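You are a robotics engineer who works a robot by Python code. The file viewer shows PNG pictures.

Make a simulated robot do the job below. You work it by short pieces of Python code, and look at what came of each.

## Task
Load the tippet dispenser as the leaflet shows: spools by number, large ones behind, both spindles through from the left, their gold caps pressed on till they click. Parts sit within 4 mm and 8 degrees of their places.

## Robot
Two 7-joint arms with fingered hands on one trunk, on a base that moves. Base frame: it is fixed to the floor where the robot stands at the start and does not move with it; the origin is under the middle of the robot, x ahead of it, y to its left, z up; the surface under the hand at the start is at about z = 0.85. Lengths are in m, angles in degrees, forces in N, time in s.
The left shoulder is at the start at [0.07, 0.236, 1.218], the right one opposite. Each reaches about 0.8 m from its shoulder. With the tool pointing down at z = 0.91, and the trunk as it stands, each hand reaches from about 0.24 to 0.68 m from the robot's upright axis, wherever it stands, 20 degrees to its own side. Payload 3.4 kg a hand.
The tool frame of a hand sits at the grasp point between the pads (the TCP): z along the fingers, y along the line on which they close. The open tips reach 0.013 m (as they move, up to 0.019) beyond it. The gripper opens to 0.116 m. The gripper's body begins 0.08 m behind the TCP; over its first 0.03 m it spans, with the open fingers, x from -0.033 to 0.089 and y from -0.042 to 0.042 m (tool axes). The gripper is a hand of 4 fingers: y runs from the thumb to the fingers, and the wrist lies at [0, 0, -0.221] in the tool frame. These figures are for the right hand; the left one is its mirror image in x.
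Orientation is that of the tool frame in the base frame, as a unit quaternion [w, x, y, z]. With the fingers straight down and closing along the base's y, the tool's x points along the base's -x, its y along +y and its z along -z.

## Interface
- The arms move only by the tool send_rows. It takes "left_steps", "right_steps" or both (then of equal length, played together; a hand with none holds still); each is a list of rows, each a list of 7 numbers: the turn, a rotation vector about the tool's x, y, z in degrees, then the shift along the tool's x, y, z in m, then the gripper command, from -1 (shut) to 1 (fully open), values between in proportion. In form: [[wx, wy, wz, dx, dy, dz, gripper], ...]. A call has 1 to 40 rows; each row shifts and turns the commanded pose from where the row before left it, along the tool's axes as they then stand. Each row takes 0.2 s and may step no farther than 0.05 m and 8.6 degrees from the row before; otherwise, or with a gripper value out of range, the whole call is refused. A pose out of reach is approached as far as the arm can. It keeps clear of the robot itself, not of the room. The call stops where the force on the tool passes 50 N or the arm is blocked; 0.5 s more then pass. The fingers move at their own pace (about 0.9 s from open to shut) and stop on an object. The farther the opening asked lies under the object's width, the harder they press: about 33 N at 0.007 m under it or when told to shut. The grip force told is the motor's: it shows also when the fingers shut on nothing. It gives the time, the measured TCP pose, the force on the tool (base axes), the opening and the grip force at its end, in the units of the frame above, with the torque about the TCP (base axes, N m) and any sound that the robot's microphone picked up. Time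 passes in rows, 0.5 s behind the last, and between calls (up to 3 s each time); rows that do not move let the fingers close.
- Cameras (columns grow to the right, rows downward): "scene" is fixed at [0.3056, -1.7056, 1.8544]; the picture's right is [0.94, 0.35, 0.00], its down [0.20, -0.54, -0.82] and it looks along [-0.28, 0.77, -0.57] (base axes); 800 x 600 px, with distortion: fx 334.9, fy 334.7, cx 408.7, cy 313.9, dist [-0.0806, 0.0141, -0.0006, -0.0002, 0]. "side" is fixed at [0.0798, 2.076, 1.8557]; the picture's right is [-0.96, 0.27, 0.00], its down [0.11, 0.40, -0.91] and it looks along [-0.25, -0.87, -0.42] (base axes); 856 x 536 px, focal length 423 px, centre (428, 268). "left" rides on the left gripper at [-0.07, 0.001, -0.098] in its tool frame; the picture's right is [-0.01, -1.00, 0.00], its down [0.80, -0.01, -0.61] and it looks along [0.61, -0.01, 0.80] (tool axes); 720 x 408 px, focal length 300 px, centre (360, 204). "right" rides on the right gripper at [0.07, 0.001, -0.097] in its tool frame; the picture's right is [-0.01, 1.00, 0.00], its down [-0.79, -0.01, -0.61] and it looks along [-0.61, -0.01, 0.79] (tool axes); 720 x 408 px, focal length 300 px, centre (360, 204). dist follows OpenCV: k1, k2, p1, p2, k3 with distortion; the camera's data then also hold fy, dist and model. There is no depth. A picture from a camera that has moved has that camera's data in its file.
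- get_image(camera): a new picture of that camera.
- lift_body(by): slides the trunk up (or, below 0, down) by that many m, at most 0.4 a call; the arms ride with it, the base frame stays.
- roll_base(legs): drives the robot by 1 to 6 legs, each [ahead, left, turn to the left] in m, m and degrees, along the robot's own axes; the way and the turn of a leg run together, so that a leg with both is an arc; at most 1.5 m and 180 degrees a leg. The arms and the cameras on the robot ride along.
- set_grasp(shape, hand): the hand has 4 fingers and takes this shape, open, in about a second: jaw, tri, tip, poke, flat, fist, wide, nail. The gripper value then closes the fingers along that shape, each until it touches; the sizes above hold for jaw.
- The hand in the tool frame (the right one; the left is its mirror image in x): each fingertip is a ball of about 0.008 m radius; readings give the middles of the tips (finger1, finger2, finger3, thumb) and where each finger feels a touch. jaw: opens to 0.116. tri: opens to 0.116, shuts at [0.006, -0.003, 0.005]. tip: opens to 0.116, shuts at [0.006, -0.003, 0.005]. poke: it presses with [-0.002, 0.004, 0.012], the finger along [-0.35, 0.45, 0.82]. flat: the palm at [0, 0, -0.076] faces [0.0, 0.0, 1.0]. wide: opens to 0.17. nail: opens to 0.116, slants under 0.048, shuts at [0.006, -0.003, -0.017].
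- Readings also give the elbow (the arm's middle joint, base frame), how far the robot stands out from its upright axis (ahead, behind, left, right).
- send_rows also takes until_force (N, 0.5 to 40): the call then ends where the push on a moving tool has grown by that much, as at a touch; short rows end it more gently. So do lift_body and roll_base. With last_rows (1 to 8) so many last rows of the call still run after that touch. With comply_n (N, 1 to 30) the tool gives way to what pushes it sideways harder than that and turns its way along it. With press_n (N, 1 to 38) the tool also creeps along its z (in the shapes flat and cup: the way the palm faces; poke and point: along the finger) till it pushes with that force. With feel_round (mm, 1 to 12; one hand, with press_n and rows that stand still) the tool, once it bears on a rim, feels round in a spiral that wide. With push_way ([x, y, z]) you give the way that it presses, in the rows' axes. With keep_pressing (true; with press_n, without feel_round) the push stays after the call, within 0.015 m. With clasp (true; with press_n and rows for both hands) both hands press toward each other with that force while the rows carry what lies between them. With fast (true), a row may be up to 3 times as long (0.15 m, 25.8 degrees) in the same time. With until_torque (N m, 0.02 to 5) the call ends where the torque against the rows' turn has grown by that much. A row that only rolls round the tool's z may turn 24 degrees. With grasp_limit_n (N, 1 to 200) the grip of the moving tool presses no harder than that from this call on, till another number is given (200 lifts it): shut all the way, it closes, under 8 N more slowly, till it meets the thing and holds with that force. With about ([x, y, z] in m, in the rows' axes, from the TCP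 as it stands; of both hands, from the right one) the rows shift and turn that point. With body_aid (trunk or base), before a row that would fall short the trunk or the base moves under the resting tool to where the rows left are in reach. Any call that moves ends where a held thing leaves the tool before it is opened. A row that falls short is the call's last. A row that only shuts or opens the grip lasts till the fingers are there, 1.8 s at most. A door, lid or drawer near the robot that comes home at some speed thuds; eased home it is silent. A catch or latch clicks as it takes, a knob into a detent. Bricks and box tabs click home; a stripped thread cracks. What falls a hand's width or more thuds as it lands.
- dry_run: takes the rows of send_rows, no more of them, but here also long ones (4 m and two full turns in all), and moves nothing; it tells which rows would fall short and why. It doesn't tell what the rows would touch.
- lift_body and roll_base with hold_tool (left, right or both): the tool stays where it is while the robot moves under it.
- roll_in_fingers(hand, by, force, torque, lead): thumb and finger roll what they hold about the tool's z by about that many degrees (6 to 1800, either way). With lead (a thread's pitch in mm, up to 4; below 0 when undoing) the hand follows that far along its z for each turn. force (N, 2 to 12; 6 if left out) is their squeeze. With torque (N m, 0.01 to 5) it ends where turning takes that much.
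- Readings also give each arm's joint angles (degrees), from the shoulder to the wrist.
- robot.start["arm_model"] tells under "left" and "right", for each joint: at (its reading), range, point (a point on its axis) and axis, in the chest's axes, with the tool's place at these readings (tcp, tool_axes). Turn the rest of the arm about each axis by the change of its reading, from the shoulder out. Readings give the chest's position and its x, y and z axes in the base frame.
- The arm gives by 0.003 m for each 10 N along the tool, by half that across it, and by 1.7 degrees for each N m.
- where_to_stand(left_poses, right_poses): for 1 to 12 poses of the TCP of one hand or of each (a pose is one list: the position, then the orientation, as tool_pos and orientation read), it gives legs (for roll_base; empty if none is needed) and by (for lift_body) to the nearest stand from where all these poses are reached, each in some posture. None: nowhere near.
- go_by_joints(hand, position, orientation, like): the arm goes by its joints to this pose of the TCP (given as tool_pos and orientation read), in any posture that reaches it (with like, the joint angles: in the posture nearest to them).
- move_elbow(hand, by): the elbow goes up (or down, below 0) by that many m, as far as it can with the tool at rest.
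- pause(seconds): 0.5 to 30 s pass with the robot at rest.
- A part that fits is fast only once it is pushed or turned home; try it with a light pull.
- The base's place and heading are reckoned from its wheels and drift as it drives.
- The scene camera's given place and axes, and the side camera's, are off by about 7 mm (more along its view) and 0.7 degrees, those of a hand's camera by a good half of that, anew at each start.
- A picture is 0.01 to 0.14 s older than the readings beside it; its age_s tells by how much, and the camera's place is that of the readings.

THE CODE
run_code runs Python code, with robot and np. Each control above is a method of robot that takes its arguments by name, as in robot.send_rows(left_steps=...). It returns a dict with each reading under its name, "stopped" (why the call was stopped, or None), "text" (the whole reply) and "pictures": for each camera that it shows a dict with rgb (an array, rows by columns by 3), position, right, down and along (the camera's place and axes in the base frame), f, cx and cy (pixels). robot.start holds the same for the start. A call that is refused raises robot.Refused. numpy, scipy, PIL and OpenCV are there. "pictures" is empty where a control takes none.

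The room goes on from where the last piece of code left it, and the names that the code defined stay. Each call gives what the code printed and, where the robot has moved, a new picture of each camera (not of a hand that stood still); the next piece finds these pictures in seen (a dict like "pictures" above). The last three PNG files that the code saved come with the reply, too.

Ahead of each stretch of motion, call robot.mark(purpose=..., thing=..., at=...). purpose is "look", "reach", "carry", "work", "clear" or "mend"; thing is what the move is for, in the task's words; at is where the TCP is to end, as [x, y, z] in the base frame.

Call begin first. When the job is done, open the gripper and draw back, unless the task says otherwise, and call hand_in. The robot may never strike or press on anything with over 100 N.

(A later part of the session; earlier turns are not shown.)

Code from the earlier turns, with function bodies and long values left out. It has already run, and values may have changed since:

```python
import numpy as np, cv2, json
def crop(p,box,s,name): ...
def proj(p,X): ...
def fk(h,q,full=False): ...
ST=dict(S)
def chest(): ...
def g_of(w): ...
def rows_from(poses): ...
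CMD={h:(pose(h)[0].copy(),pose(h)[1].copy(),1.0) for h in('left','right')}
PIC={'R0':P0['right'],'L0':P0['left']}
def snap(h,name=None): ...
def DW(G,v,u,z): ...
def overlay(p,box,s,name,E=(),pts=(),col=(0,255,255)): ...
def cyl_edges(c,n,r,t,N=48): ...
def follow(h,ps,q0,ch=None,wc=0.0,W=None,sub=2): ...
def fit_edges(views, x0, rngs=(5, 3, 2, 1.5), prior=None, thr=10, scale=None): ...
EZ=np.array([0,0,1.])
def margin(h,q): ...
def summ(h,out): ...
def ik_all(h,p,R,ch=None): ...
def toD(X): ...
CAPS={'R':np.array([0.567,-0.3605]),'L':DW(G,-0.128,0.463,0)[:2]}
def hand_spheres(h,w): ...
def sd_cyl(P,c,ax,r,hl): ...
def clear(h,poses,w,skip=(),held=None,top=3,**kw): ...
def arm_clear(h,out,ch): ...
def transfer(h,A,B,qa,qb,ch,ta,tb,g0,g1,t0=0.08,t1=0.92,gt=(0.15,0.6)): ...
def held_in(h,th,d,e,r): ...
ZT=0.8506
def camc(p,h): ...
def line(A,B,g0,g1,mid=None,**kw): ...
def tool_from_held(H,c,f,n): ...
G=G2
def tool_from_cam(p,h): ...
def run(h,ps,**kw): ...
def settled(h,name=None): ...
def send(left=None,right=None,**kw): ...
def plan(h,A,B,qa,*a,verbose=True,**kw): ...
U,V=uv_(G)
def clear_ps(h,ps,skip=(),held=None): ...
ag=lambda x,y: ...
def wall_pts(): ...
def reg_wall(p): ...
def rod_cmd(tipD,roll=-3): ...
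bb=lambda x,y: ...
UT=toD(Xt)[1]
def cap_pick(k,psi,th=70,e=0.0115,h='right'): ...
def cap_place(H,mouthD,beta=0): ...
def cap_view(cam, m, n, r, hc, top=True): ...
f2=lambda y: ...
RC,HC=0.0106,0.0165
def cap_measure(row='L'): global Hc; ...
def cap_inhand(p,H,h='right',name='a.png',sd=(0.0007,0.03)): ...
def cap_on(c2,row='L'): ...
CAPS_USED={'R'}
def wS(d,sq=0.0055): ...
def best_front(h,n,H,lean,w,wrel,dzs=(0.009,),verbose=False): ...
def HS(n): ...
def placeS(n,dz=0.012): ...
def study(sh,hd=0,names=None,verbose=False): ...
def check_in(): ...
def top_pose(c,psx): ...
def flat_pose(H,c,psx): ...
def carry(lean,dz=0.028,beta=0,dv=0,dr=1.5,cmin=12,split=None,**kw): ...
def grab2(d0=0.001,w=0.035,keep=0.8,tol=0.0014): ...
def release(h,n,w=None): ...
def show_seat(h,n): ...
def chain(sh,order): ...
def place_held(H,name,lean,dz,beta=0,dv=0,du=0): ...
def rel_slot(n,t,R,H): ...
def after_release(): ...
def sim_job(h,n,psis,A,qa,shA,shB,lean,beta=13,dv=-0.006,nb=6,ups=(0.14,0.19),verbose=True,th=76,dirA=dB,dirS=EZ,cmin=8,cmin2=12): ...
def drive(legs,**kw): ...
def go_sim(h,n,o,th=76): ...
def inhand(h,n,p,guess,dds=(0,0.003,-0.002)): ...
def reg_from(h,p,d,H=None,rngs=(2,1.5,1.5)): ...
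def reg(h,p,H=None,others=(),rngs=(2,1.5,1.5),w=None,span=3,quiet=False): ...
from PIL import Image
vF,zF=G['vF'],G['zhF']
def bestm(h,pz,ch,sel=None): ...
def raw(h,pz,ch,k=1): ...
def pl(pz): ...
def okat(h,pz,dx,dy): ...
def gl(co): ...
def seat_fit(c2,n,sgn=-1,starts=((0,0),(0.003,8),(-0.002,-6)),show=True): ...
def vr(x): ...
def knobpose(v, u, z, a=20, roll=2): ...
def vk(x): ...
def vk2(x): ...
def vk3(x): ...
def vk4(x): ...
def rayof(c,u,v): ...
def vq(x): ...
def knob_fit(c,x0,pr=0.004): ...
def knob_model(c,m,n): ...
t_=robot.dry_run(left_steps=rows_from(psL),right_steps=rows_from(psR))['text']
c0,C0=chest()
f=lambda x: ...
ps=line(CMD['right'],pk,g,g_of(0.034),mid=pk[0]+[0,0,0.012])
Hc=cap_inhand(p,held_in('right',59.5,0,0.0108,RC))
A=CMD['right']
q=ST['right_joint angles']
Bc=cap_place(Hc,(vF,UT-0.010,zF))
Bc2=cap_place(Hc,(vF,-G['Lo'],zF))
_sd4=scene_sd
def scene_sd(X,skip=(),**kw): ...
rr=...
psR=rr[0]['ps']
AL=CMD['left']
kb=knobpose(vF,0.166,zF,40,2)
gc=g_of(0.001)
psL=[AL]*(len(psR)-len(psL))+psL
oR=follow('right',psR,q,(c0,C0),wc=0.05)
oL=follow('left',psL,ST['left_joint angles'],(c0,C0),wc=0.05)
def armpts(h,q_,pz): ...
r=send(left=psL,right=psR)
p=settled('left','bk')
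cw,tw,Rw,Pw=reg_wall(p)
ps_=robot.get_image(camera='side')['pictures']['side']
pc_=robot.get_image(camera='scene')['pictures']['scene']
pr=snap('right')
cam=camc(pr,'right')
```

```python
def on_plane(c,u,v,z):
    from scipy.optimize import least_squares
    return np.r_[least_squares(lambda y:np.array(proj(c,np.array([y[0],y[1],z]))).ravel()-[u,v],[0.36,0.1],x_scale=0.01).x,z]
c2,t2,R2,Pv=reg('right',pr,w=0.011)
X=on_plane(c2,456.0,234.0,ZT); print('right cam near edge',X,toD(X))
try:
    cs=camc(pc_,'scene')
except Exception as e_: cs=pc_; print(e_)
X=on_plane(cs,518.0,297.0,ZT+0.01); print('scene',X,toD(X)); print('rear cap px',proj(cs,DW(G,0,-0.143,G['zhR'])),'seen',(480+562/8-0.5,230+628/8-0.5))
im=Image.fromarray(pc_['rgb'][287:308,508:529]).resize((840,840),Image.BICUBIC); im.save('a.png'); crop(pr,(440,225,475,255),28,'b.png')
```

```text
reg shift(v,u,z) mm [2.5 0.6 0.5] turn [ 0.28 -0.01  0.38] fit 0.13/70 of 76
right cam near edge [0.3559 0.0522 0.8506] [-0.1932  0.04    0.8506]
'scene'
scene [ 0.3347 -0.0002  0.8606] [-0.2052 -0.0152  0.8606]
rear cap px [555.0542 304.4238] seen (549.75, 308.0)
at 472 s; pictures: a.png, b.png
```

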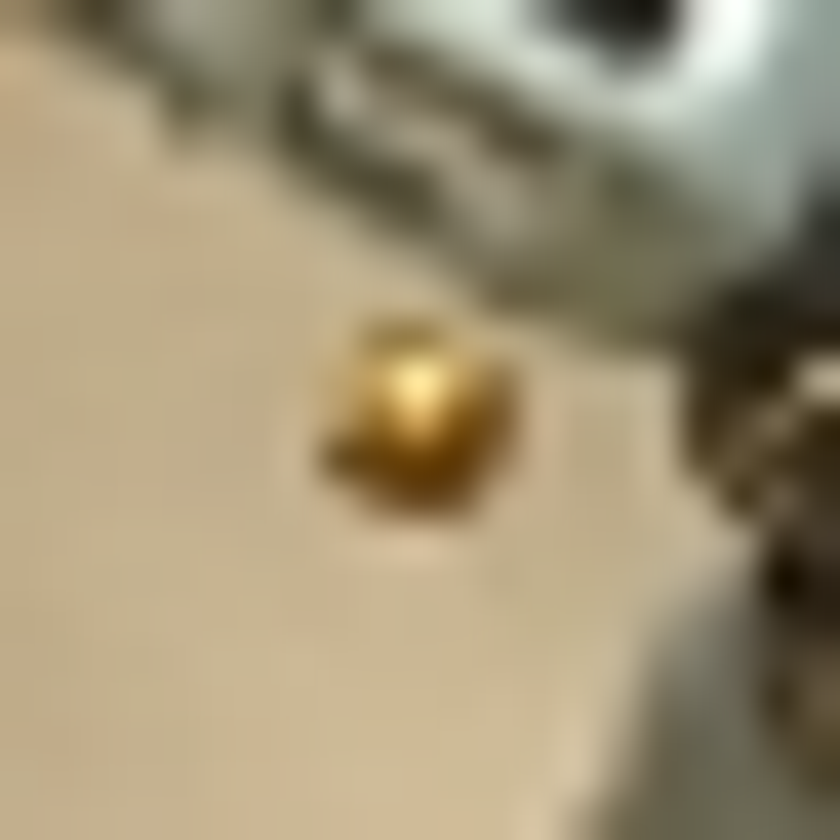

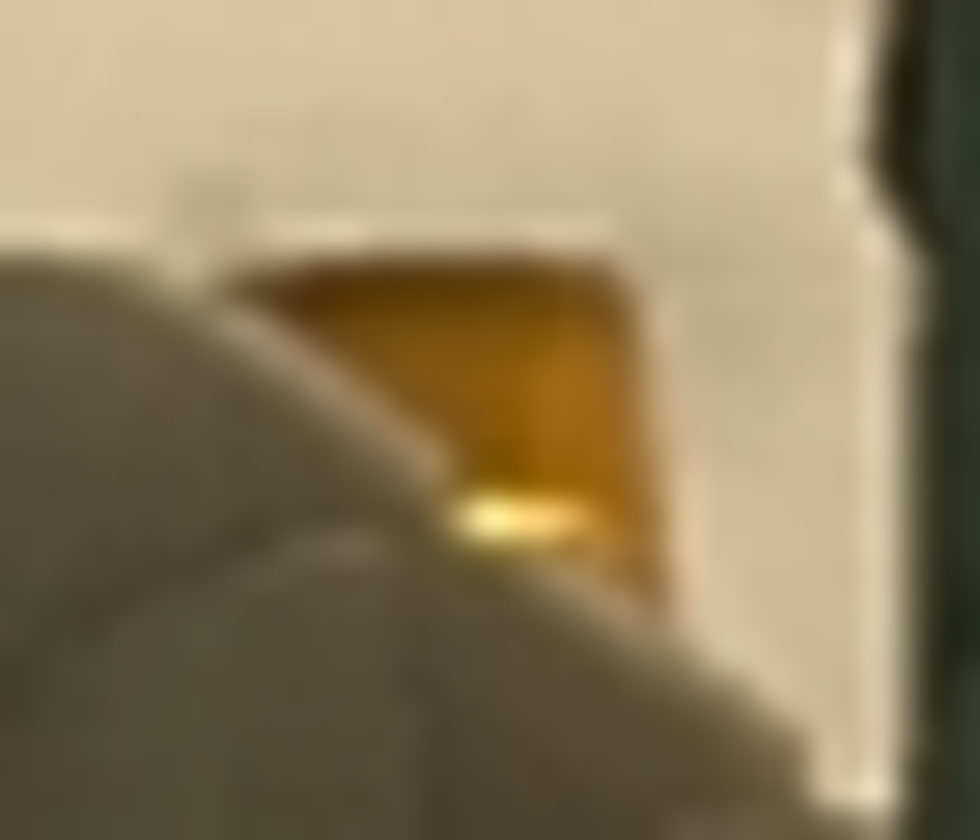

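```python
X=on_plane(cs,518.2+5.3,297.5-3.6,ZT+0.01); print('scene corrected',X,toD(X))
pl_=snap('left'); print('in left cam',proj(camc(pl_,'left'),DW(G,-0.19,0.05,0.86)))
def lying(vu,ang,th=91,e=0.0108,dz=0.0):
    # vu: mouth centre; ang: direction mouth->dome in the dispenser frame (deg from V toward U)
    a=np.radians(ang); n=V*np.cos(a)+U*np.sin(a); return tool_from_held(held_in('right',th,0,e,RC),DW(G,vu[0],vu[1],ZT+RC+dz),-EZ,n)
c0,C0=chest()
for ang in (0,19,40):
    pz=lying((-0.201,0.045),ang); hv=(pz[0]+EZ*0.03,pz[1])
    print(ang,np.round(pz[0],3),clear('right',[pz],0.04,top=3),raw('right',pz,(c0,C0)),raw('right',hv,(c0,C0)),'lifted',raw('right',hv,(c0+[0,0,0.08],C0)))
print(hand_spheres('right',0.04)[-12:])
```

```text
scene corrected [0.3618 0.0456 0.8606] [-0.1862  0.0345  0.8606]
in left cam [230.6787 199.8681]
0 [0.378 0.053 0.867] [(3.3, 'table'), (27.5, 'pS2'), (27.7, 'plate')] (13, 4, [23, 58, -46, 130, 55, -95, 157], [0.15, -0.45, -0.14]) (11, 4, [32, 61, -51, 133, 61, -96, 161], [0.16, -0.46, -0.12]) lifted (19, 4, [11, 50, -40, 124, 44, -94, 150], [0.12, -0.43, -0.18])
19 [0.378 0.063 0.867] [(3.3, 'table'), (21.1, 'plate'), (23.6, 'pS3')] (14, 4, [104, 56, -132, 130, 74, -61, 156], [0.24, -0.45, 0.02]) (11, 4, [111, 57, -134, 133, 79, -63, 155], [0.23, -0.45, 0.04]) lifted (19, 4, [68, 60, -103, 124, 61, -70, 151], [0.21, -0.46, -0.06])
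40 [0.375 0.073 0.867] [(3.3, 'table'), (15.7, 'pS2'), (18.4, 'front')] (13, 4, [102, 55, -131, 130, 74, -61, 137], [0.24, -0.45, 0.02]) (10, 4, [109, 56, -132, 133, 79, -63, 136], [0.24, -0.45, 0.04]) lifted (19, 4, [86, 55, -123, 124, 65, -61, 137], [0.24, -0.44, -0.03])
[[ 0.02   0.    -0.11   0.015  1.   ]
 [ 0.02   0.029 -0.09   0.015  1.   ]
 [ 0.02   0.029 -0.11   0.015  1.   ]
 [-0.045 -0.012 -0.096  0.009  1.   ]
 [-0.045 -0.012 -0.108  0.009  1.   ]
 [-0.045  0.012 -0.096  0.009  1.   ]
 [-0.045  0.012 -0.108  0.009  1.   ]
 [ 0.05   0.    -0.1    0.019  1.   ]
 [ 0.075  0.    -0.1    0.019  1.   ]
 [ 0.     0.    -0.14   0.035  1.   ]
 [ 0.     0.    -0.17   0.035  1.   ]
 [ 0.     0.    -0.221  0.055  1.   ]]
at 472 s; pictures: none, as the robot has not moved
```

```python
A=CMD['right']; q=ST['right_joint angles']; pz=lying((-0.199,0.040),19); hv=(pz[0]+EZ*0.036,pz[1])
rr=plan('right',A,hv,q,A[2],g_of(0.04),0.04,after=pz,nb=6,cmin=6,ups=((0.09,0.05),(0.12,0.07)),dirA=-U*0.25-V*0.8+EZ*0.5,dirB=EZ*0.6-U*0.7-V*0.2); ps=rr[0]['ps']
def handgap(psR,pL,wR=0.04,wL=0.005):
    a=hand_spheres('right',wR); b=hand_spheres('left',wL); XL=pL[0]+b[:,:3]@pL[1].T
    return min((np.linalg.norm((p_[0]+a[:,:3]@p_[1].T)[:,None]-XL[None],axis=-1)-a[:,3][:,None]-b[:,3][None]).min() for p_ in psR)
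print(clear_ps('right',ps[1:]),'hands',handgap(ps+[pz],CMD['left'])); print(np.round([toD(p_[0]) for p_ in ps[::2]],3))
t_=robot.dry_run(right_steps=rows_from(ps))['text']; print(t_[:200])
if 'every row' in t_ and clear_ps('right',ps[1:])[0]>8:
    robot.mark(purpose='mend',thing='gold cap',at=pz[0].tolist()); r=run('right',ps); p=settled('right','caphov'); crop(p,(290,100,430,260),6,'a.png')
```

```text
Traceback (most recent call last):
  File "code245", line 2, in <module>
    rr=plan('right',A,hv,q,A[2],g_of(0.04),0.04,after=pz,nb=6,cmin=6,ups=((0.09,0.05),(0.12,0.07)),dirA=-U*0.25-V*0.8+EZ*0.5,dirB=EZ*0.6-U*0.7-V*0.2); ps=rr[0]['ps']
                                                                                                                                                          ~~^^^
IndexError: list index out of range
at 472 s; pictures: none, as the robot has not moved
```

```python
Q,el=ik_all('right',*hv,(c0,C0)); ok=(margin('right',Q).min(1)>5)&(-(el-c0)[:,1]>0.2)&(el[:,2]>0.98); Q=Q[ok]; D=np.linalg.norm(Q-np.array(q),axis=1); print(len(Q),np.round(Q[D.argsort()[:1]]))
qb=Q[D.argmin()]
for ta,tb in (((-U*0.25-V*0.8+EZ*0.5)*0.09,(EZ*0.6-U*0.7-V*0.2)*0.05),((-U*0.3-V*0.9+EZ*0.15)*0.09,(EZ*0.2-U*0.9)*0.08)):
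    ps=transfer('right',A,hv,np.array(q),qb,(c0,C0),ta,tb,A[2],g_of(0.04)); o=follow('right',ps,q,(c0,C0),wc=0.05)
    print(len(ps),summ('right',o),arm_clear('right',o,(c0,C0))); print([clear('right',[p_],0.04,top=1)[0] for p_ in ps]); print(np.round([z[0] for z in o[::2]]).astype(int))
    print(robot.dry_run(right_steps=rows_from(ps))['text'][:300])
```

```text
42 [[  66.   67.  -85.  133. -110.   83.  -32.]]
18 {'err': np.float64(1.3021742782082597e-12), 'm': np.float64(9.827262004995788), 'j': 4, 'dq': np.float64(5.626811426591473), 'elb': np.float64(1.1562948943606393)} 0.12399711724175719
[(23.8, 'table'), (19.1, 'tipF'), (11.6, 'tipF'), (5.2, 'endF'), (1.1, 'endF'), (0.7, 'endF'), (-8.8, 'endF'), (9.3, 'pS7'), (15.3, 'pS6'), (22.1, 'pS6'), (26.9, 'pS5'), (32.6, 'pS4'), (38.5, 'pS3'), (40.1, 'pS5'), (37.5, 'pS4'), (34.2, 'pS3'), (31.7, 'pS3'), (29.8, 'front')]
[[  58   90  -81   85  -55   68  -10]
 [  58   96  -81   93  -56   70  -12]
 [  59   96  -78  100  -62   75  -17]
 [  60   94  -77  107  -69   79  -21]
 [  60   90  -75  114  -76   81  -24]
 [  61   86  -75  121  -83   83  -27]
 [  61   81  -75  127  -92   84  -30]
 [  61   75  -77  132 -102   85  -33]
 [  61   68  -79  134 -110   85  -33]]
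every row is in reach
right fingertips at the last pose, as now bent (base frame): [[0.403, 0.047, 0.9], [0.366, 0.041, 0.9], [0.361, 0.068, 0.9], [0.398, 0.075, 0.9]]
19 {'err': np.float64(1.403001071065674e-12), 'm': np.float64(9.821677077380087), 'j': 4, 'dq': np.float64(5.132790264970254), 'elb': np.float64(1.1560141405648878)} 0.1104325363891934
[(23.8, 'table'), (18.5, 'tipF'), (10.0, 'tipF'), (10.0, 'tipF'), (-2.6, 'endF'), (-2.8, 'endF'), (-3.4, 'endF'), (-7.0, 'endF'), (4.5, 'pS7'), (10.7, 'pS6'), (17.4, 'endR'), (23.5, 'pS5'), (29.9, 'pS4'), (36.1, 'front'), (34.1, 'pS5'), (32.0, 'pS4'), (30.4, 'front'), (30.0, 'front'), (29.8, 'front')]
[[  58   90  -81   85  -55   68  -10]
 [  57   95  -82   92  -55   68  -13]
 [  58   95  -80   97  -62   73  -19]
 [  58   93  -79  104  -69   76  -24]
 [  59   91  -77  110  -76   79  -27]
 [  59   88  -76  117  -83   80  -31]
 [  60   84  -76  124  -91   81  -33]
 [  60   79  -77  130 -100   82  -35]
 [  60   71  -79  134 -109   84  -36]
 [  61   66  -80  133 -111   85  -33]]
every row is in reach
right fingertips at the last pose, as now bent (base frame): [[0.403, 0.047, 0.9], [0.366, 0.041, 0.9], [0.361, 0.068, 0.9], [0.397, 0.074, 0.9]]
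at 472 s; pictures: scene, side
```

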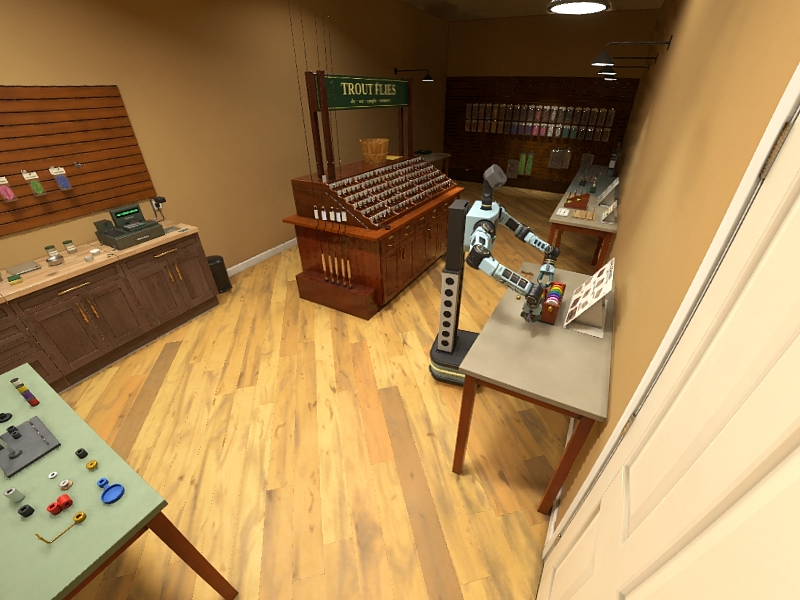

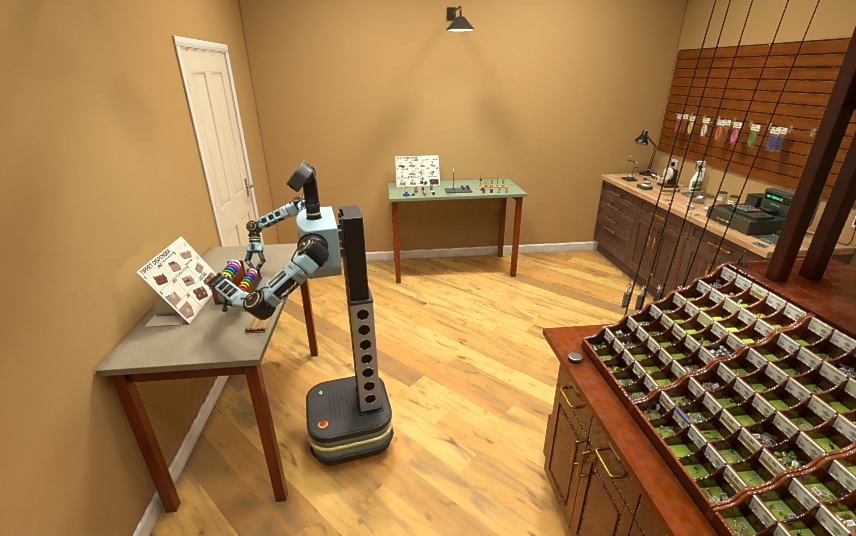

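```python
best=None
for a1,a2 in ((0.04,0.12),(0.06,0.13),(0.07,0.15)):
    ps=transfer('right',A,hv,np.array(q),qb,(c0,C0),-U*a1-V*a2+EZ*0.015,-U*0.13+EZ*0.008,A[2],g_of(0.04),gt=(0.35,0.8)); o=follow('right',ps+[pz],q,(c0,C0),wc=0.05); u_=summ('right',o)
    c_=clear_ps('right',ps[1:]); print(len(ps),c_,round(u_['m']),u_['err'],'hands',handgap(ps+[pz],CMD['left'])) if 'handgap' in globals() else print(len(ps),c_,round(u_['m']),u_['err'])
    if c_[0]>14 and best is None: best=ps
def handgap(psR,pL,wR=0.04,wL=0.005):
    a=hand_spheres('right',wR); b=hand_spheres('left',wL); XL=pL[0]+b[:,:3]@pL[1].T
    return min((np.linalg.norm((p_[0]+a[:,:3]@p_[1].T)[:,None]-XL[None],axis=-1)-a[:,3][:,None]-b[:,3][None]).min() for p_ in psR)
ps=best; print('hands',handgap(ps+[pz],CMD['left'])); assert handgap(ps+[pz],CMD['left'])>0.025
robot.mark(purpose='mend',thing='gold cap',at=pz[0].tolist()); r=run('right',ps); p=settled('right','caphov'); crop(p,(290,100,430,260),6,'a.png')
```

```text
20 (4.8, 'endF', 7) 9 1.5219719737887052e-12
20 (11.0, 'endF', 7) 9 1.5318658532252754e-12
20 (17.6, 'endF', 8) 9 1.5455864451402774e-12
hands 0.07623856516887101
right t 476.0 stopped None pos [0.3822 0.0596 0.9046] err mm [2.8 1.6 2.1] deg [-0.2  0.2  0.3] F [0.6, -0.3, -0.3] open 0.0383 grip 0.0 q [63.2, 66.0, -81.9, 133.0, -110.0, 85.0, -32.2]
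at 476 s; pictures: scene, right, side, a.png
```

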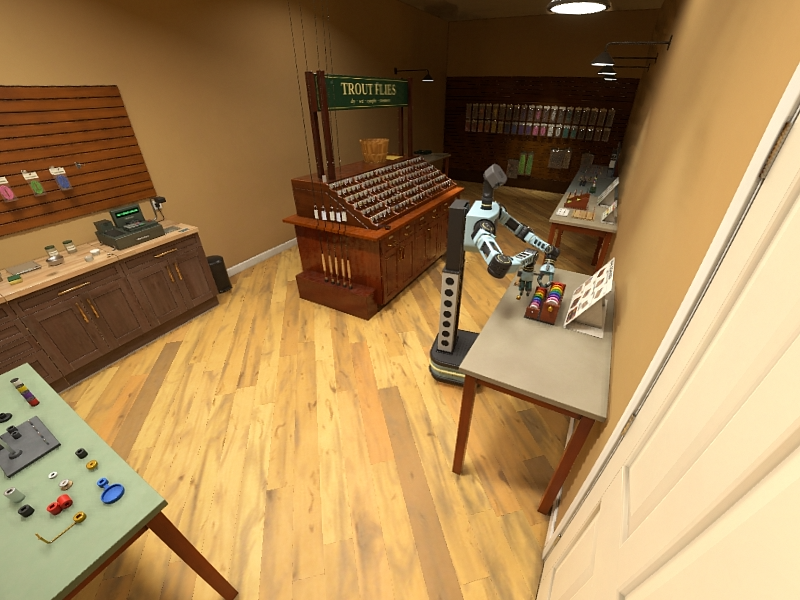

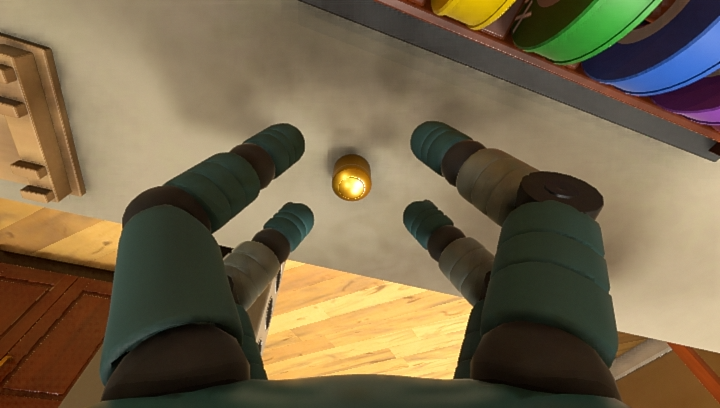

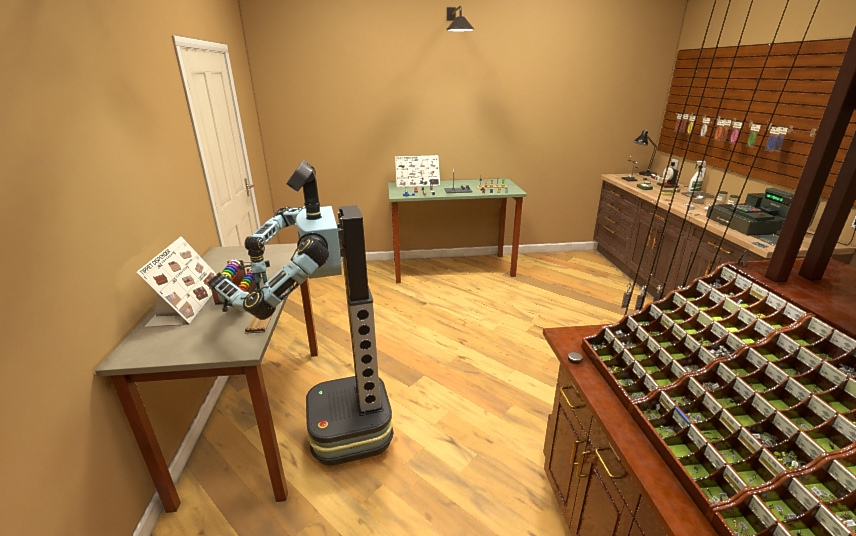

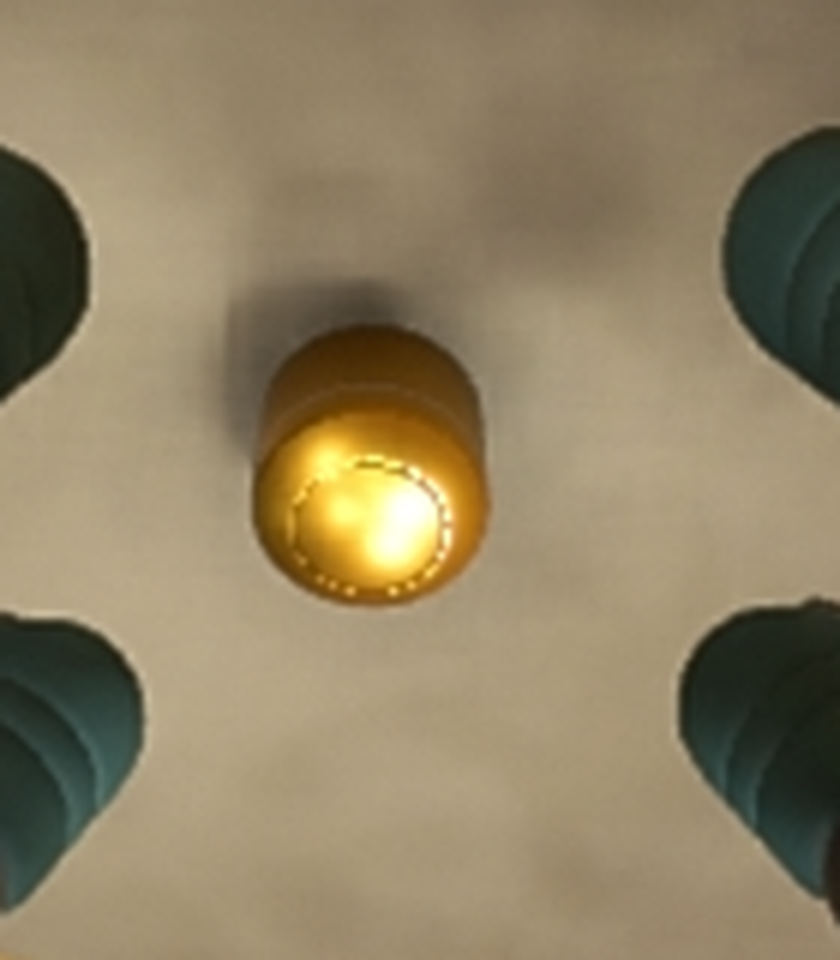

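```python
cam=camc(p,'right'); X=on_plane(cam,351.6,182.5,ZT+HC)
f=lambda x: cap_view(cam,np.array([x[0],x[1],ZT+x[2]]),EZ,RC,HC,False)
x,e,N,_=fit_edges([f],[X[0],X[1],0],rngs=(5,3,2,1.5),thr=8,prior=lambda y:[y[2]/0.00002]); print(x,e,N,toD([x[0],x[1],ZT])); CAPS['L']=np.array(x[:2]); CAPS_USED.discard('L')
overlay(cam,(310,135,400,225),8,'a.png',cyl_edges(np.array([x[0],x[1],ZT+x[2]+HC/2]),EZ,RC,HC))
PPX=np.array([0.019,0,0.005])
def Hx(tau,e=0.011):
    a=np.radians(tau); n=np.array([-np.sin(a),0,-np.cos(a)]); return PPX-e*n,n,RC
def pose_x(H,m,n,c):
    # puts the held cap's mouth at m, its axis along n, with the camera side toward c
    nl=H[1]; xl=np.array([1.,0,0])-nl*nl[0]; xl/=np.linalg.norm(xl); c=c-n*(c@n); c=c/np.linalg.norm(c)
    R=np.stack([n,c,np.cross(n,c)],1)@np.stack([nl,xl,np.cross(nl,xl)],1).T; return m-R@H[0],R
A=CMD['right']; q=np.array(ST['right_joint angles']); M=np.array([*CAPS['L'],ZT])
def near(h,pz,q):
    Q,el=ik_all(h,*pz,(c0,C0)); 
    if not len(Q): return None
    ok=(margin(h,Q).min(1)>5)&(el[:,2]>0.98); Q=Q[ok]
    if not len(Q): return None
    m=margin(h,Q).min(1); i=(np.linalg.norm(Q-q,axis=1)+3*np.maximum(0,22-m)).argmin(); return int(m[i]),np.round(Q[i]).astype(int)
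for tau in (25,35):
    H_=Hx(tau)
    for ang in (60,80,100):
        c=V*np.cos(np.radians(ang))+U*np.sin(np.radians(ang)); pz=pose_x(H_,M,EZ,c); print('tau',tau,'ang',ang,clear('right',[pz],0.036,('capL',),top=2),round(handgap([pz],CMD['left']),3),near('right',pz,q))
    for bt in (0,20):
        pz=pose_x(H_,DW(G,vF,-G['Lo'],zF),-U,EZ*np.cos(np.radians(bt))-V*np.sin(np.radians(bt))); print('  place',bt,clear('right',[pz],0.016,('tipF',),top=3),near('right',pz,q),raw('right',pz,(c0,C0)))
for th in (45,60):
    for psi in (75,90,105): pz=cap_pick('L',psi,th,0.011); print('old',th,psi,clear('right',[pz],0.036,('capL',),top=2),near('right',pz,q))
```

```text
[0.3589 0.0584 0.    ] 0.30599914248548576 72 [-0.1912  0.0467  0.8506]
tau 25 ang 60 [(3.0, 'table'), (14.7, 'endF')] 0.035 (21, array([  83,   47, -110,  119,  -97,   94,  -66]))
tau 25 ang 80 [(3.0, 'table'), (20.4, 'pS2')] 0.042 (21, array([  87,   44, -115,  123, -103,   93,  -78]))
tau 25 ang 100 [(3.0, 'table'), (25.1, 'pS2')] 0.066 (16, array([  81,   46, -111,  128, -114,   98,  -93]))
  place 0 [(3.0, 'endF'), (14.4, 'table'), (16.8, 'front')] (28, array([ 49,  75, -88,  55, -14,  87, 141])) (28, 6, [63, 74, -109, 55, -6, 86, 137], [0.15, -0.49, -0.05])
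  place 20 [(3.0, 'endF'), (6.6, 'table'), (15.2, 'front')] (36, array([ 48,  80, -91,  62,  -5,  78, 119])) (36, 6, [60, 79, -106, 62, -1, 78, 117], [0.13, -0.5, -0.04])
tau 35 ang 60 [(3.0, 'table'), (6.6, 'endF')] 0.023 (21, array([  90,   35, -120,  110,  -86,   94,  -66]))
tau 35 ang 80 [(3.0, 'table'), (18.2, 'pS1')] 0.036 (20, array([  92,   32, -123,  116,  -94,   94,  -76]))
tau 35 ang 100 [(3.0, 'table'), (27.4, 'pS2')] 0.064 (19, array([  95,   29, -127,  122, -103,   93,  -85]))
  place 0 [(3.0, 'endF'), (16.8, 'front'), (19.8, 'endR')] (23, array([ 49,  81, -83,  67, -25,  77, 149])) (30, 6, [2, 72, -17, 67, 133, -85, -21], [0.1, -0.49, -0.09])
  place 20 [(3.0, 'endF'), (12.3, 'table'), (15.2, 'front')] (46, array([ 24,  88, -63,  76, -14,  65, 126])) (46, 7, [24, 88, -63, 76, -14, 65, 126], [0.09, -0.51, -0.03])
old 45 75 [(15.1, 'table'), (24.1, 'front')] (10, array([  97,   93, -137,  129,  -69,   28, -158]))
old 45 90 [(15.1, 'table'), (15.6, 'front')] (8, array([ -23,   53,    3,  122,  -89,   73, -163]))
old 45 105 [(11.0, 'front'), (12.5, 'pS2')] (28, array([ 44,  80, -76, 115, 119, -56,  -2]))
old 60 75 [(11.3, 'table'), (24.3, 'front')] (23, array([ 19,  91, -68, 120, -18,  30, 148]))
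old 60 90 [(11.3, 'table'), (13.5, 'front')] (19, array([  77,   84, -121,  112,  -26,   45,  153]))
old 60 105 [(6.8, 'front'), (8.0, 'pS5')] (21, array([  84,   75, -126,  103,  -27,   57,  149]))
at 476 s; pictures: a.png
```

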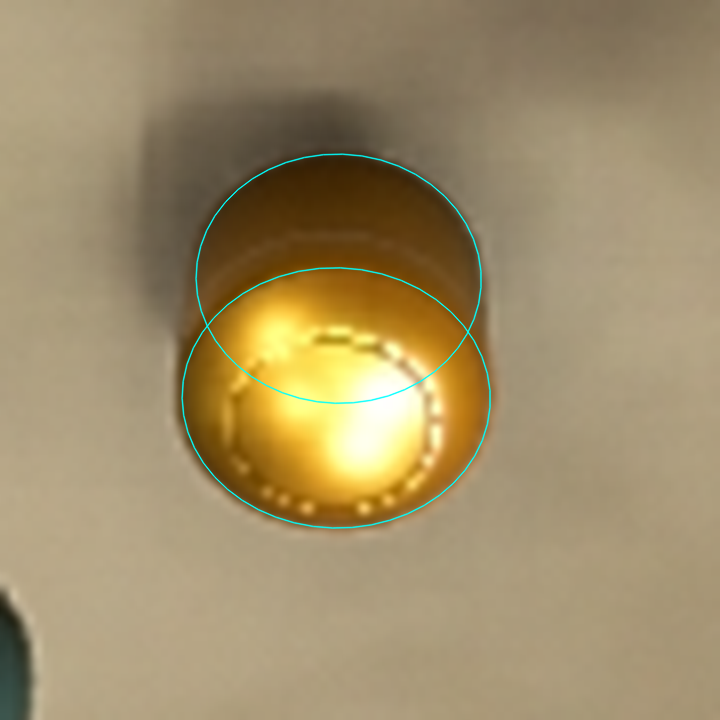

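```python
def allq(pz,mm=12):
    Q,el=ik_all('right',*pz,(c0,C0))
    if not len(Q): return Q
    return Q[(margin('right',Q).min(1)>mm)&(el[:,2]>0.99)&(Q[:,1]>0)&(-(el-c0)[:,1]>0.22)]
res=[]
for th in (45,52,60,70):
    H_=held_in('right',th,0,0.011,RC); QP=[]
    for bt in (0,15,30):
        pzp=cap_place(H_,(vF,-G['Lo']-0.001,zF),bt); c_=[z for z in clear('right',[pzp],0.016,('tipF',),top=3) if z[1]!='endF'][0]
        if c_[0]>6: QP+=[(bt,z) for z in allq(pzp,18)]
    QPa=np.array([z[1] for z in QP])
    for psi in range(-130,131,15):
        pz=cap_pick('L',psi,th,0.011); c_=[z for z in clear('right',[pz],0.036,('capL',),top=3) if z[1]!='table'][0]; hg=handgap([pz],CMD['left'])
        Qk=allq(pz)
        if c_[0]<6 or hg<0.02 or not len(Qk): continue
        D1=np.linalg.norm(Qk-q,axis=1); D2=np.linalg.norm(Qk[:,None]-QPa[None],axis=-1); S=D1[:,None]*0.6+D2; i,j=np.unravel_index(S.argmin(),S.shape)
        res.append((round(S[i,j]),'old',th,psi,c_,round(hg,3),np.round(Qk[i]).astype(int).tolist(),int(margin('right',Qk[i]).min()),QP[j][0],np.round(QPa[j]).astype(int).tolist()))
for tau in (25,35,45):
    H_=Hx(tau); QP=[]
    for bt in (-30,-15,0,15,30):
        pzp=pose_x(H_,DW(G,vF,-G['Lo']-0.001,zF),-U,EZ*np.cos(np.radians(bt))-V*np.sin(np.radians(bt))); c_=[z for z in clear('right',[pzp],0.016,('tipF',),top=3) if z[1]!='endF'][0]
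        if c_[0]>6: QP+=[(bt,z) for z in allq(pzp,18)]
    QPa=np.array([z[1] for z in QP])
    for ang in range(-180,180,15):
        pz=pose_x(H_,M,EZ,V*np.cos(np.radians(ang))+U*np.sin(np.radians(ang))); c_=[z for z in clear('right',[pz],0.036,('capL',),top=3) if z[1]!='table'][0]; hg=handgap([pz],CMD['left']); Qk=allq(pz)
        if c_[0]<6 or hg<0.02 or not len(Qk): continue
        D1=np.linalg.norm(Qk-q,axis=1); D2=np.linalg.norm(Qk[:,None]-QPa[None],axis=-1); S=D1[:,None]*0.6+D2; i,j=np.unravel_index(S.argmin(),S.shape)
        res.append((round(S[i,j]),'x',tau,ang,c_,round(hg,3),np.round(Qk[i]).astype(int).tolist(),int(margin('right',Qk[i]).min()),QP[j][0],np.round(QPa[j]).astype(int).tolist()))
res.sort(key=lambda z:z[0])
for z in res[:22]: print(z)
```

```text
(175, 'x', 45, -75, (13.5, 'front'), np.float64(0.1), [59, 84, -94, 119, -58, 46, 2], 24, 30, [58, 97, -97, 91, -14, 47, 119])
(176, 'x', 45, -60, (9.2, 'front'), np.float64(0.094), [50, 77, -80, 113, -60, 61, -5], 31, 30, [34, 97, -77, 91, -9, 47, 115])
(182, 'x', 35, -60, (15.0, 'pS2'), np.float64(0.089), [51, 78, -79, 120, -75, 60, 9], 24, 15, [48, 87, -86, 74, -16, 68, 131])
(185, 'x', 25, -45, (11.6, 'pS4'), np.float64(0.082), [58, 72, -83, 122, -86, 69, 10], 21, 15, [51, 79, -94, 60, -6, 80, 124])
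(185, 'x', 35, -75, (17.0, 'front'), np.float64(0.095), [64, 83, -96, 125, -77, 47, 22], 18, 15, [48, 87, -86, 74, -16, 68, 131])
(186, 'x', 25, -60, (19.3, 'pS2'), np.float64(0.083), [54, 76, -80, 126, -89, 63, 23], 18, 15, [40, 79, -80, 60, -10, 80, 126])
(188, 'x', 35, -90, (22.2, 'front'), np.float64(0.098), [48, 88, -82, 131, -87, 38, 40], 13, 15, [48, 87, -86, 74, -16, 68, 131])
(191, 'x', 25, -75, (18.9, 'pS2'), np.float64(0.089), [46, 79, -75, 130, -94, 57, 39], 14, 15, [30, 78, -67, 60, -14, 81, 128])
(210, 'old', 70, 50, (44.1, 'plate'), np.float64(0.124), [22, 92, -88, 126, -124, -30, -102], 17, 30, [25, 110, -66, 116, -53, 16, -18])
(218, 'x', 45, -90, (20.6, 'front'), np.float64(0.101), [-33, 59, 7, 126, -88, 59, 24], 17, 30, [-45, 66, 29, 91, -52, 59, 141])
(239, 'old', 52, 65, (32.0, 'pS3'), np.float64(0.108), [-33, 105, -21, 130, -152, -12, -66], 12, 30, [-46, 60, 35, 99, -67, 58, -28])
(240, 'old', 45, 80, (20.8, 'front'), np.float64(0.101), [-33, 59, 7, 127, -88, 59, -156], 16, 30, [-45, 66, 29, 91, -52, 59, -39])
(248, 'old', 60, 65, (32.2, 'plate'), np.float64(0.112), [-40, 104, -20, 125, -143, -24, -77], 18, 30, [-45, 54, 38, 107, -84, 58, -15])
(252, 'old', 45, -85, (30.4, 'pS1'), np.float64(0.057), [91, 21, -127, 118, -103, 102, 96], 12, 0, [81, 86, -113, 77, -34, 69, -24])
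(253, 'old', 45, -100, (20.4, 'front'), np.float64(0.031), [92, 21, -127, 111, -93, 100, 102], 14, 0, [81, 86, -113, 77, -34, 69, -24])
(253, 'x', 25, 60, (14.7, 'endF'), np.float64(0.035), [73, 48, -99, 119, -101, 100, -67], 14, 15, [61, 78, -107, 60, -2, 80, 122])
(254, 'old', 45, -70, (37.3, 'pS1'), np.float64(0.074), [94, 19, -132, 125, -112, 100, 92], 14, 0, [81, 86, -113, 77, -34, 69, -24])
(255, 'old', 45, -55, (38.6, 'plate'), np.float64(0.08), [94, 21, -135, 132, -124, 101, 85], 12, 0, [81, 86, -113, 77, -34, 69, -24])
(261, 'x', 35, 60, (6.6, 'endF'), np.float64(0.023), [82, 38, -111, 110, -91, 100, -66], 14, 15, [86, 86, -127, 74, -12, 67, 129])
(263, 'old', 52, -85, (31.1, 'endF'), np.float64(0.052), [95, 10, -134, 113, -95, 100, 99], 13, 15, [94, 98, -122, 93, -45, 54, -25])
(263, 'old', 52, 80, (20.3, 'front'), np.float64(0.104), [-49, 121, -8, 123, -152, -27, -66], 12, 30, [-46, 60, 35, 99, -67, 58, -28])
(270, 'x', 25, 75, (19.0, 'pS2'), np.float64(0.039), [82, 46, -110, 122, -103, 96, -76], 19, 15, [70, 77, -120, 60, 1, 80, 120])
at 476 s; pictures: none, as the robot has not moved
```

```python
f2=lambda x: cap_view(cam,np.array([x[0],x[1],ZT]),EZ,x[2],x[3],False)
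y,e,N,_=fit_edges([f2],[x[0],x[1],RC,HC],rngs=(3,2,1.5),thr=8); print('cap size',y,e,N); CAPS['L']=np.array(y[:2]); M=np.array([*CAPS['L'],ZT])
TAU,ANG=35,-62; cdir=V*np.cos(np.radians(ANG))+U*np.sin(np.radians(ANG)); pk=pose_x(Hx(TAU),M,EZ,cdir); hv=(pk[0]+EZ*0.024,pk[1])
A=CMD['right']; ps=line(A,hv,A[2],g_of(0.038),mid=(A[0]+hv[0])/2+EZ*0.004-V*0.012); o=follow('right',ps+[pk],q,(c0,C0),wc=0.05)
print(len(ps),clear_ps('right',ps),clear('right',ps,0.04,top=3),summ('right',o),np.round(o[-1][0]),handgap(ps,CMD['left']))
assert clear_ps('right',ps)[0]>8
robot.mark(purpose='mend',thing='gold cap',at=pk[0].tolist()); r=run('right',ps); p=settled('right','caphov2'); cam=camc(p,'right'); u,v=proj(cam,M+EZ*0.01)
overlay(cam,(int(u-45),int(v-45),int(u+45),int(v+45)),10,'a.png',cyl_edges(M+EZ*HC/2,EZ,RC,HC))
```

```text
cap size [0.3586 0.0586 0.011  0.0157] 0.08348735317196888 72
12 (9.7, 'capL', 8) [(10.3, 'capL'), (21.7, 'pS2'), (25.0, 'pS4')] {'err': np.float64(1.2530125341159944e-12), 'm': np.float64(10.98165857867508), 'j': 4, 'dq': np.float64(4.914772315364161), 'elb': np.float64(1.1601347696891067)} [ 51.  78. -80. 121. -75.  58.  11.] 0.07651941100879589
right t 478.6 stopped None pos [0.3572 0.0702 0.9048] err mm [ 2.6 -0.5  4.2] deg [-0.2  0.2  0.6] F [-0.4, -0.5, 0.6] open 0.0371 grip 0.1 q [50.9, 80.0, -74.9, 123.4, -73.7, 62.1, 13.2]
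at 479 s; pictures: scene, right, side, a.png
```

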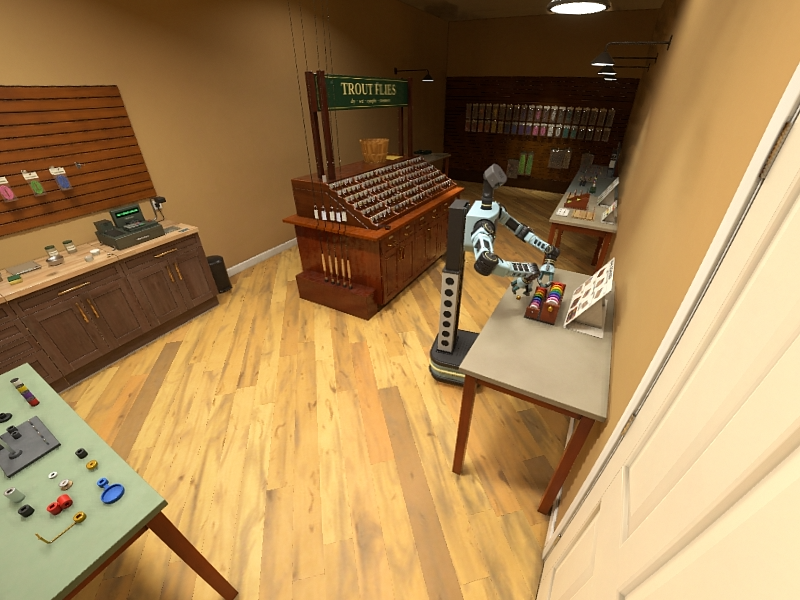

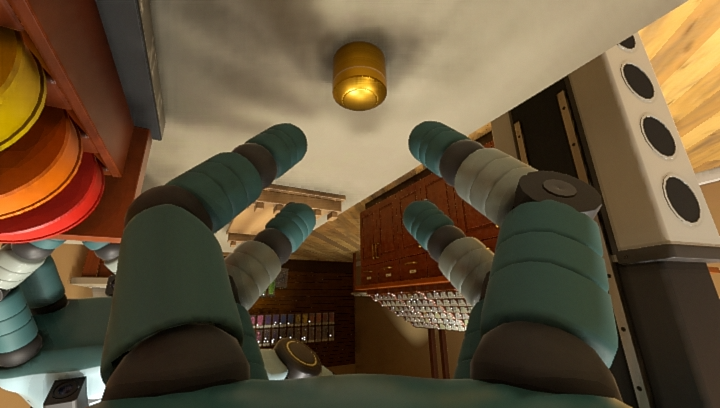

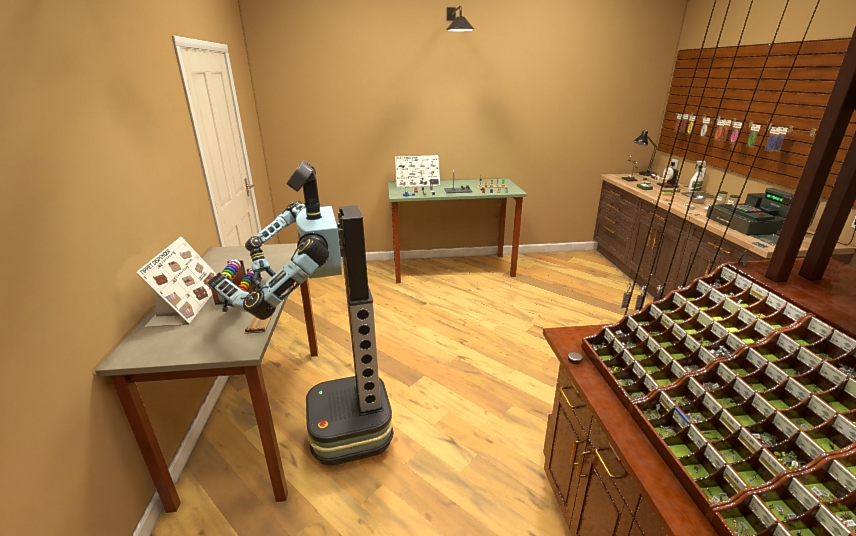

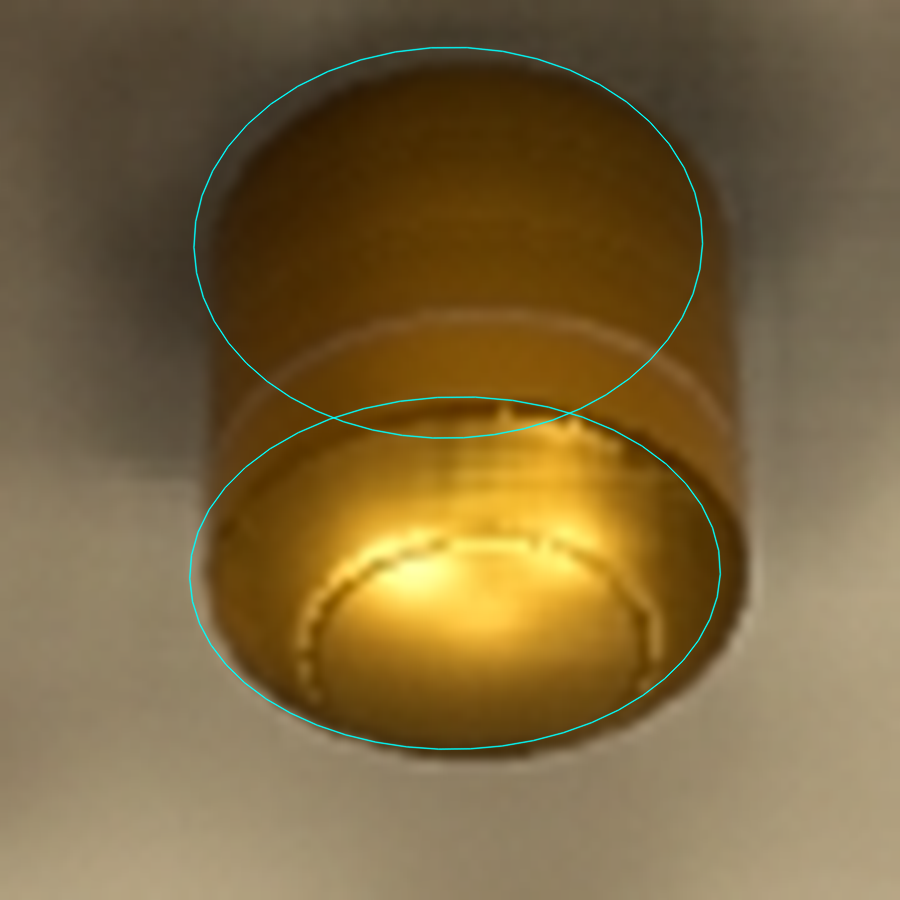

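```python
def capv(c,m,n,r,hc):
    a=cap_view(c,m,n,r,hc,True); ok=a[3].copy(); rad=a[1][:60]-(m+n*hc); fac=((c['position']-a[1][:60])*rad).sum(1)/np.linalg.norm(c['position']-m)/r
    ok[:60]=fac>-0.25
    return a[0],a[1],a[2],ok
for nm in ('caphov','caphov2'):
    pp=PIC[nm]; cr_=camc(pp,'right'); c2,t2,R2,Pv=reg('right',pp,w=0.038)
    for lab,c_ in (('raw',cr_),('reg',c2)):
        fv=(lambda x: capv(c_,np.array([x[0],x[1],ZT]),EZ,x[2],x[3])) if nm=='caphov2' else (lambda x: cap_view(c_,np.array([x[0],x[1],ZT]),EZ,x[2],x[3],False))
        y,e,N,_=fit_edges([fv],[*CAPS['L'],0.0109,0.016],rngs=(5,3,2,1.5),thr=5); print(nm,lab,np.round(y*1e3,2),round(e,2),N)
cam=camc(PIC['caphov2'],'right'); fv=lambda x: capv(cam,np.array([x[0],x[1],ZT]),EZ,x[2],x[3]); y,e,N,_=fit_edges([fv],[*CAPS['L'],0.0109,0.016],rngs=(5,3,2,1.5),thr=5)
overlay(cam,(int(u-45),int(v-45),int(u+45),int(v+45)),10,'a.png',[],fv(y)[1][fv(y)[3]]); overlay(c2,(0,0,240,260),4,'b.png',[],Pv)
t,R=tool_from_cam(PIC['caphov2'],'right'); print(t,ST['right_tool_pos'],CMD['right'][0])
for nm in PIC:
    if 'cap' in nm: print(nm,end=' ')
```

```text
numpy/_core/fromnumeric.py:3860: RuntimeWarning: Mean of empty slice.
  return _methods._mean(a, axis=axis, dtype=dtype,
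numpy/_core/_methods.py:144: RuntimeWarning: invalid value encountered in scalar divide
  ret = ret.dtype.type(ret / rcount)
reg shift(v,u,z) mm [-2.1 -0.9  0.2] turn [ 0.    0.01 -0.05] fit 0.14/30 of 31
caphov raw [358.61  58.6   11.    15.73] 0.08 72
caphov reg [356.26  58.06  11.01  15.75] 0.08 72
reg shift(v,u,z) mm [ 2.   0.2 -0.4] turn [ 0.01  0.   -0.42] fit 0.23/17 of 19
caphov2 raw [357.39  59.29  10.92  16.9 ] 0.14 75
caphov2 reg [359.43  58.8   10.88  16.83] 0.17 74
[0.3553 0.0707 0.9034] [0.3572, 0.0702, 0.9048] [0.3546 0.0707 0.9006]
caphov capnear capgrip cappre capR_on capg caphov2
at 479 s; pictures: a.png, b.png
```

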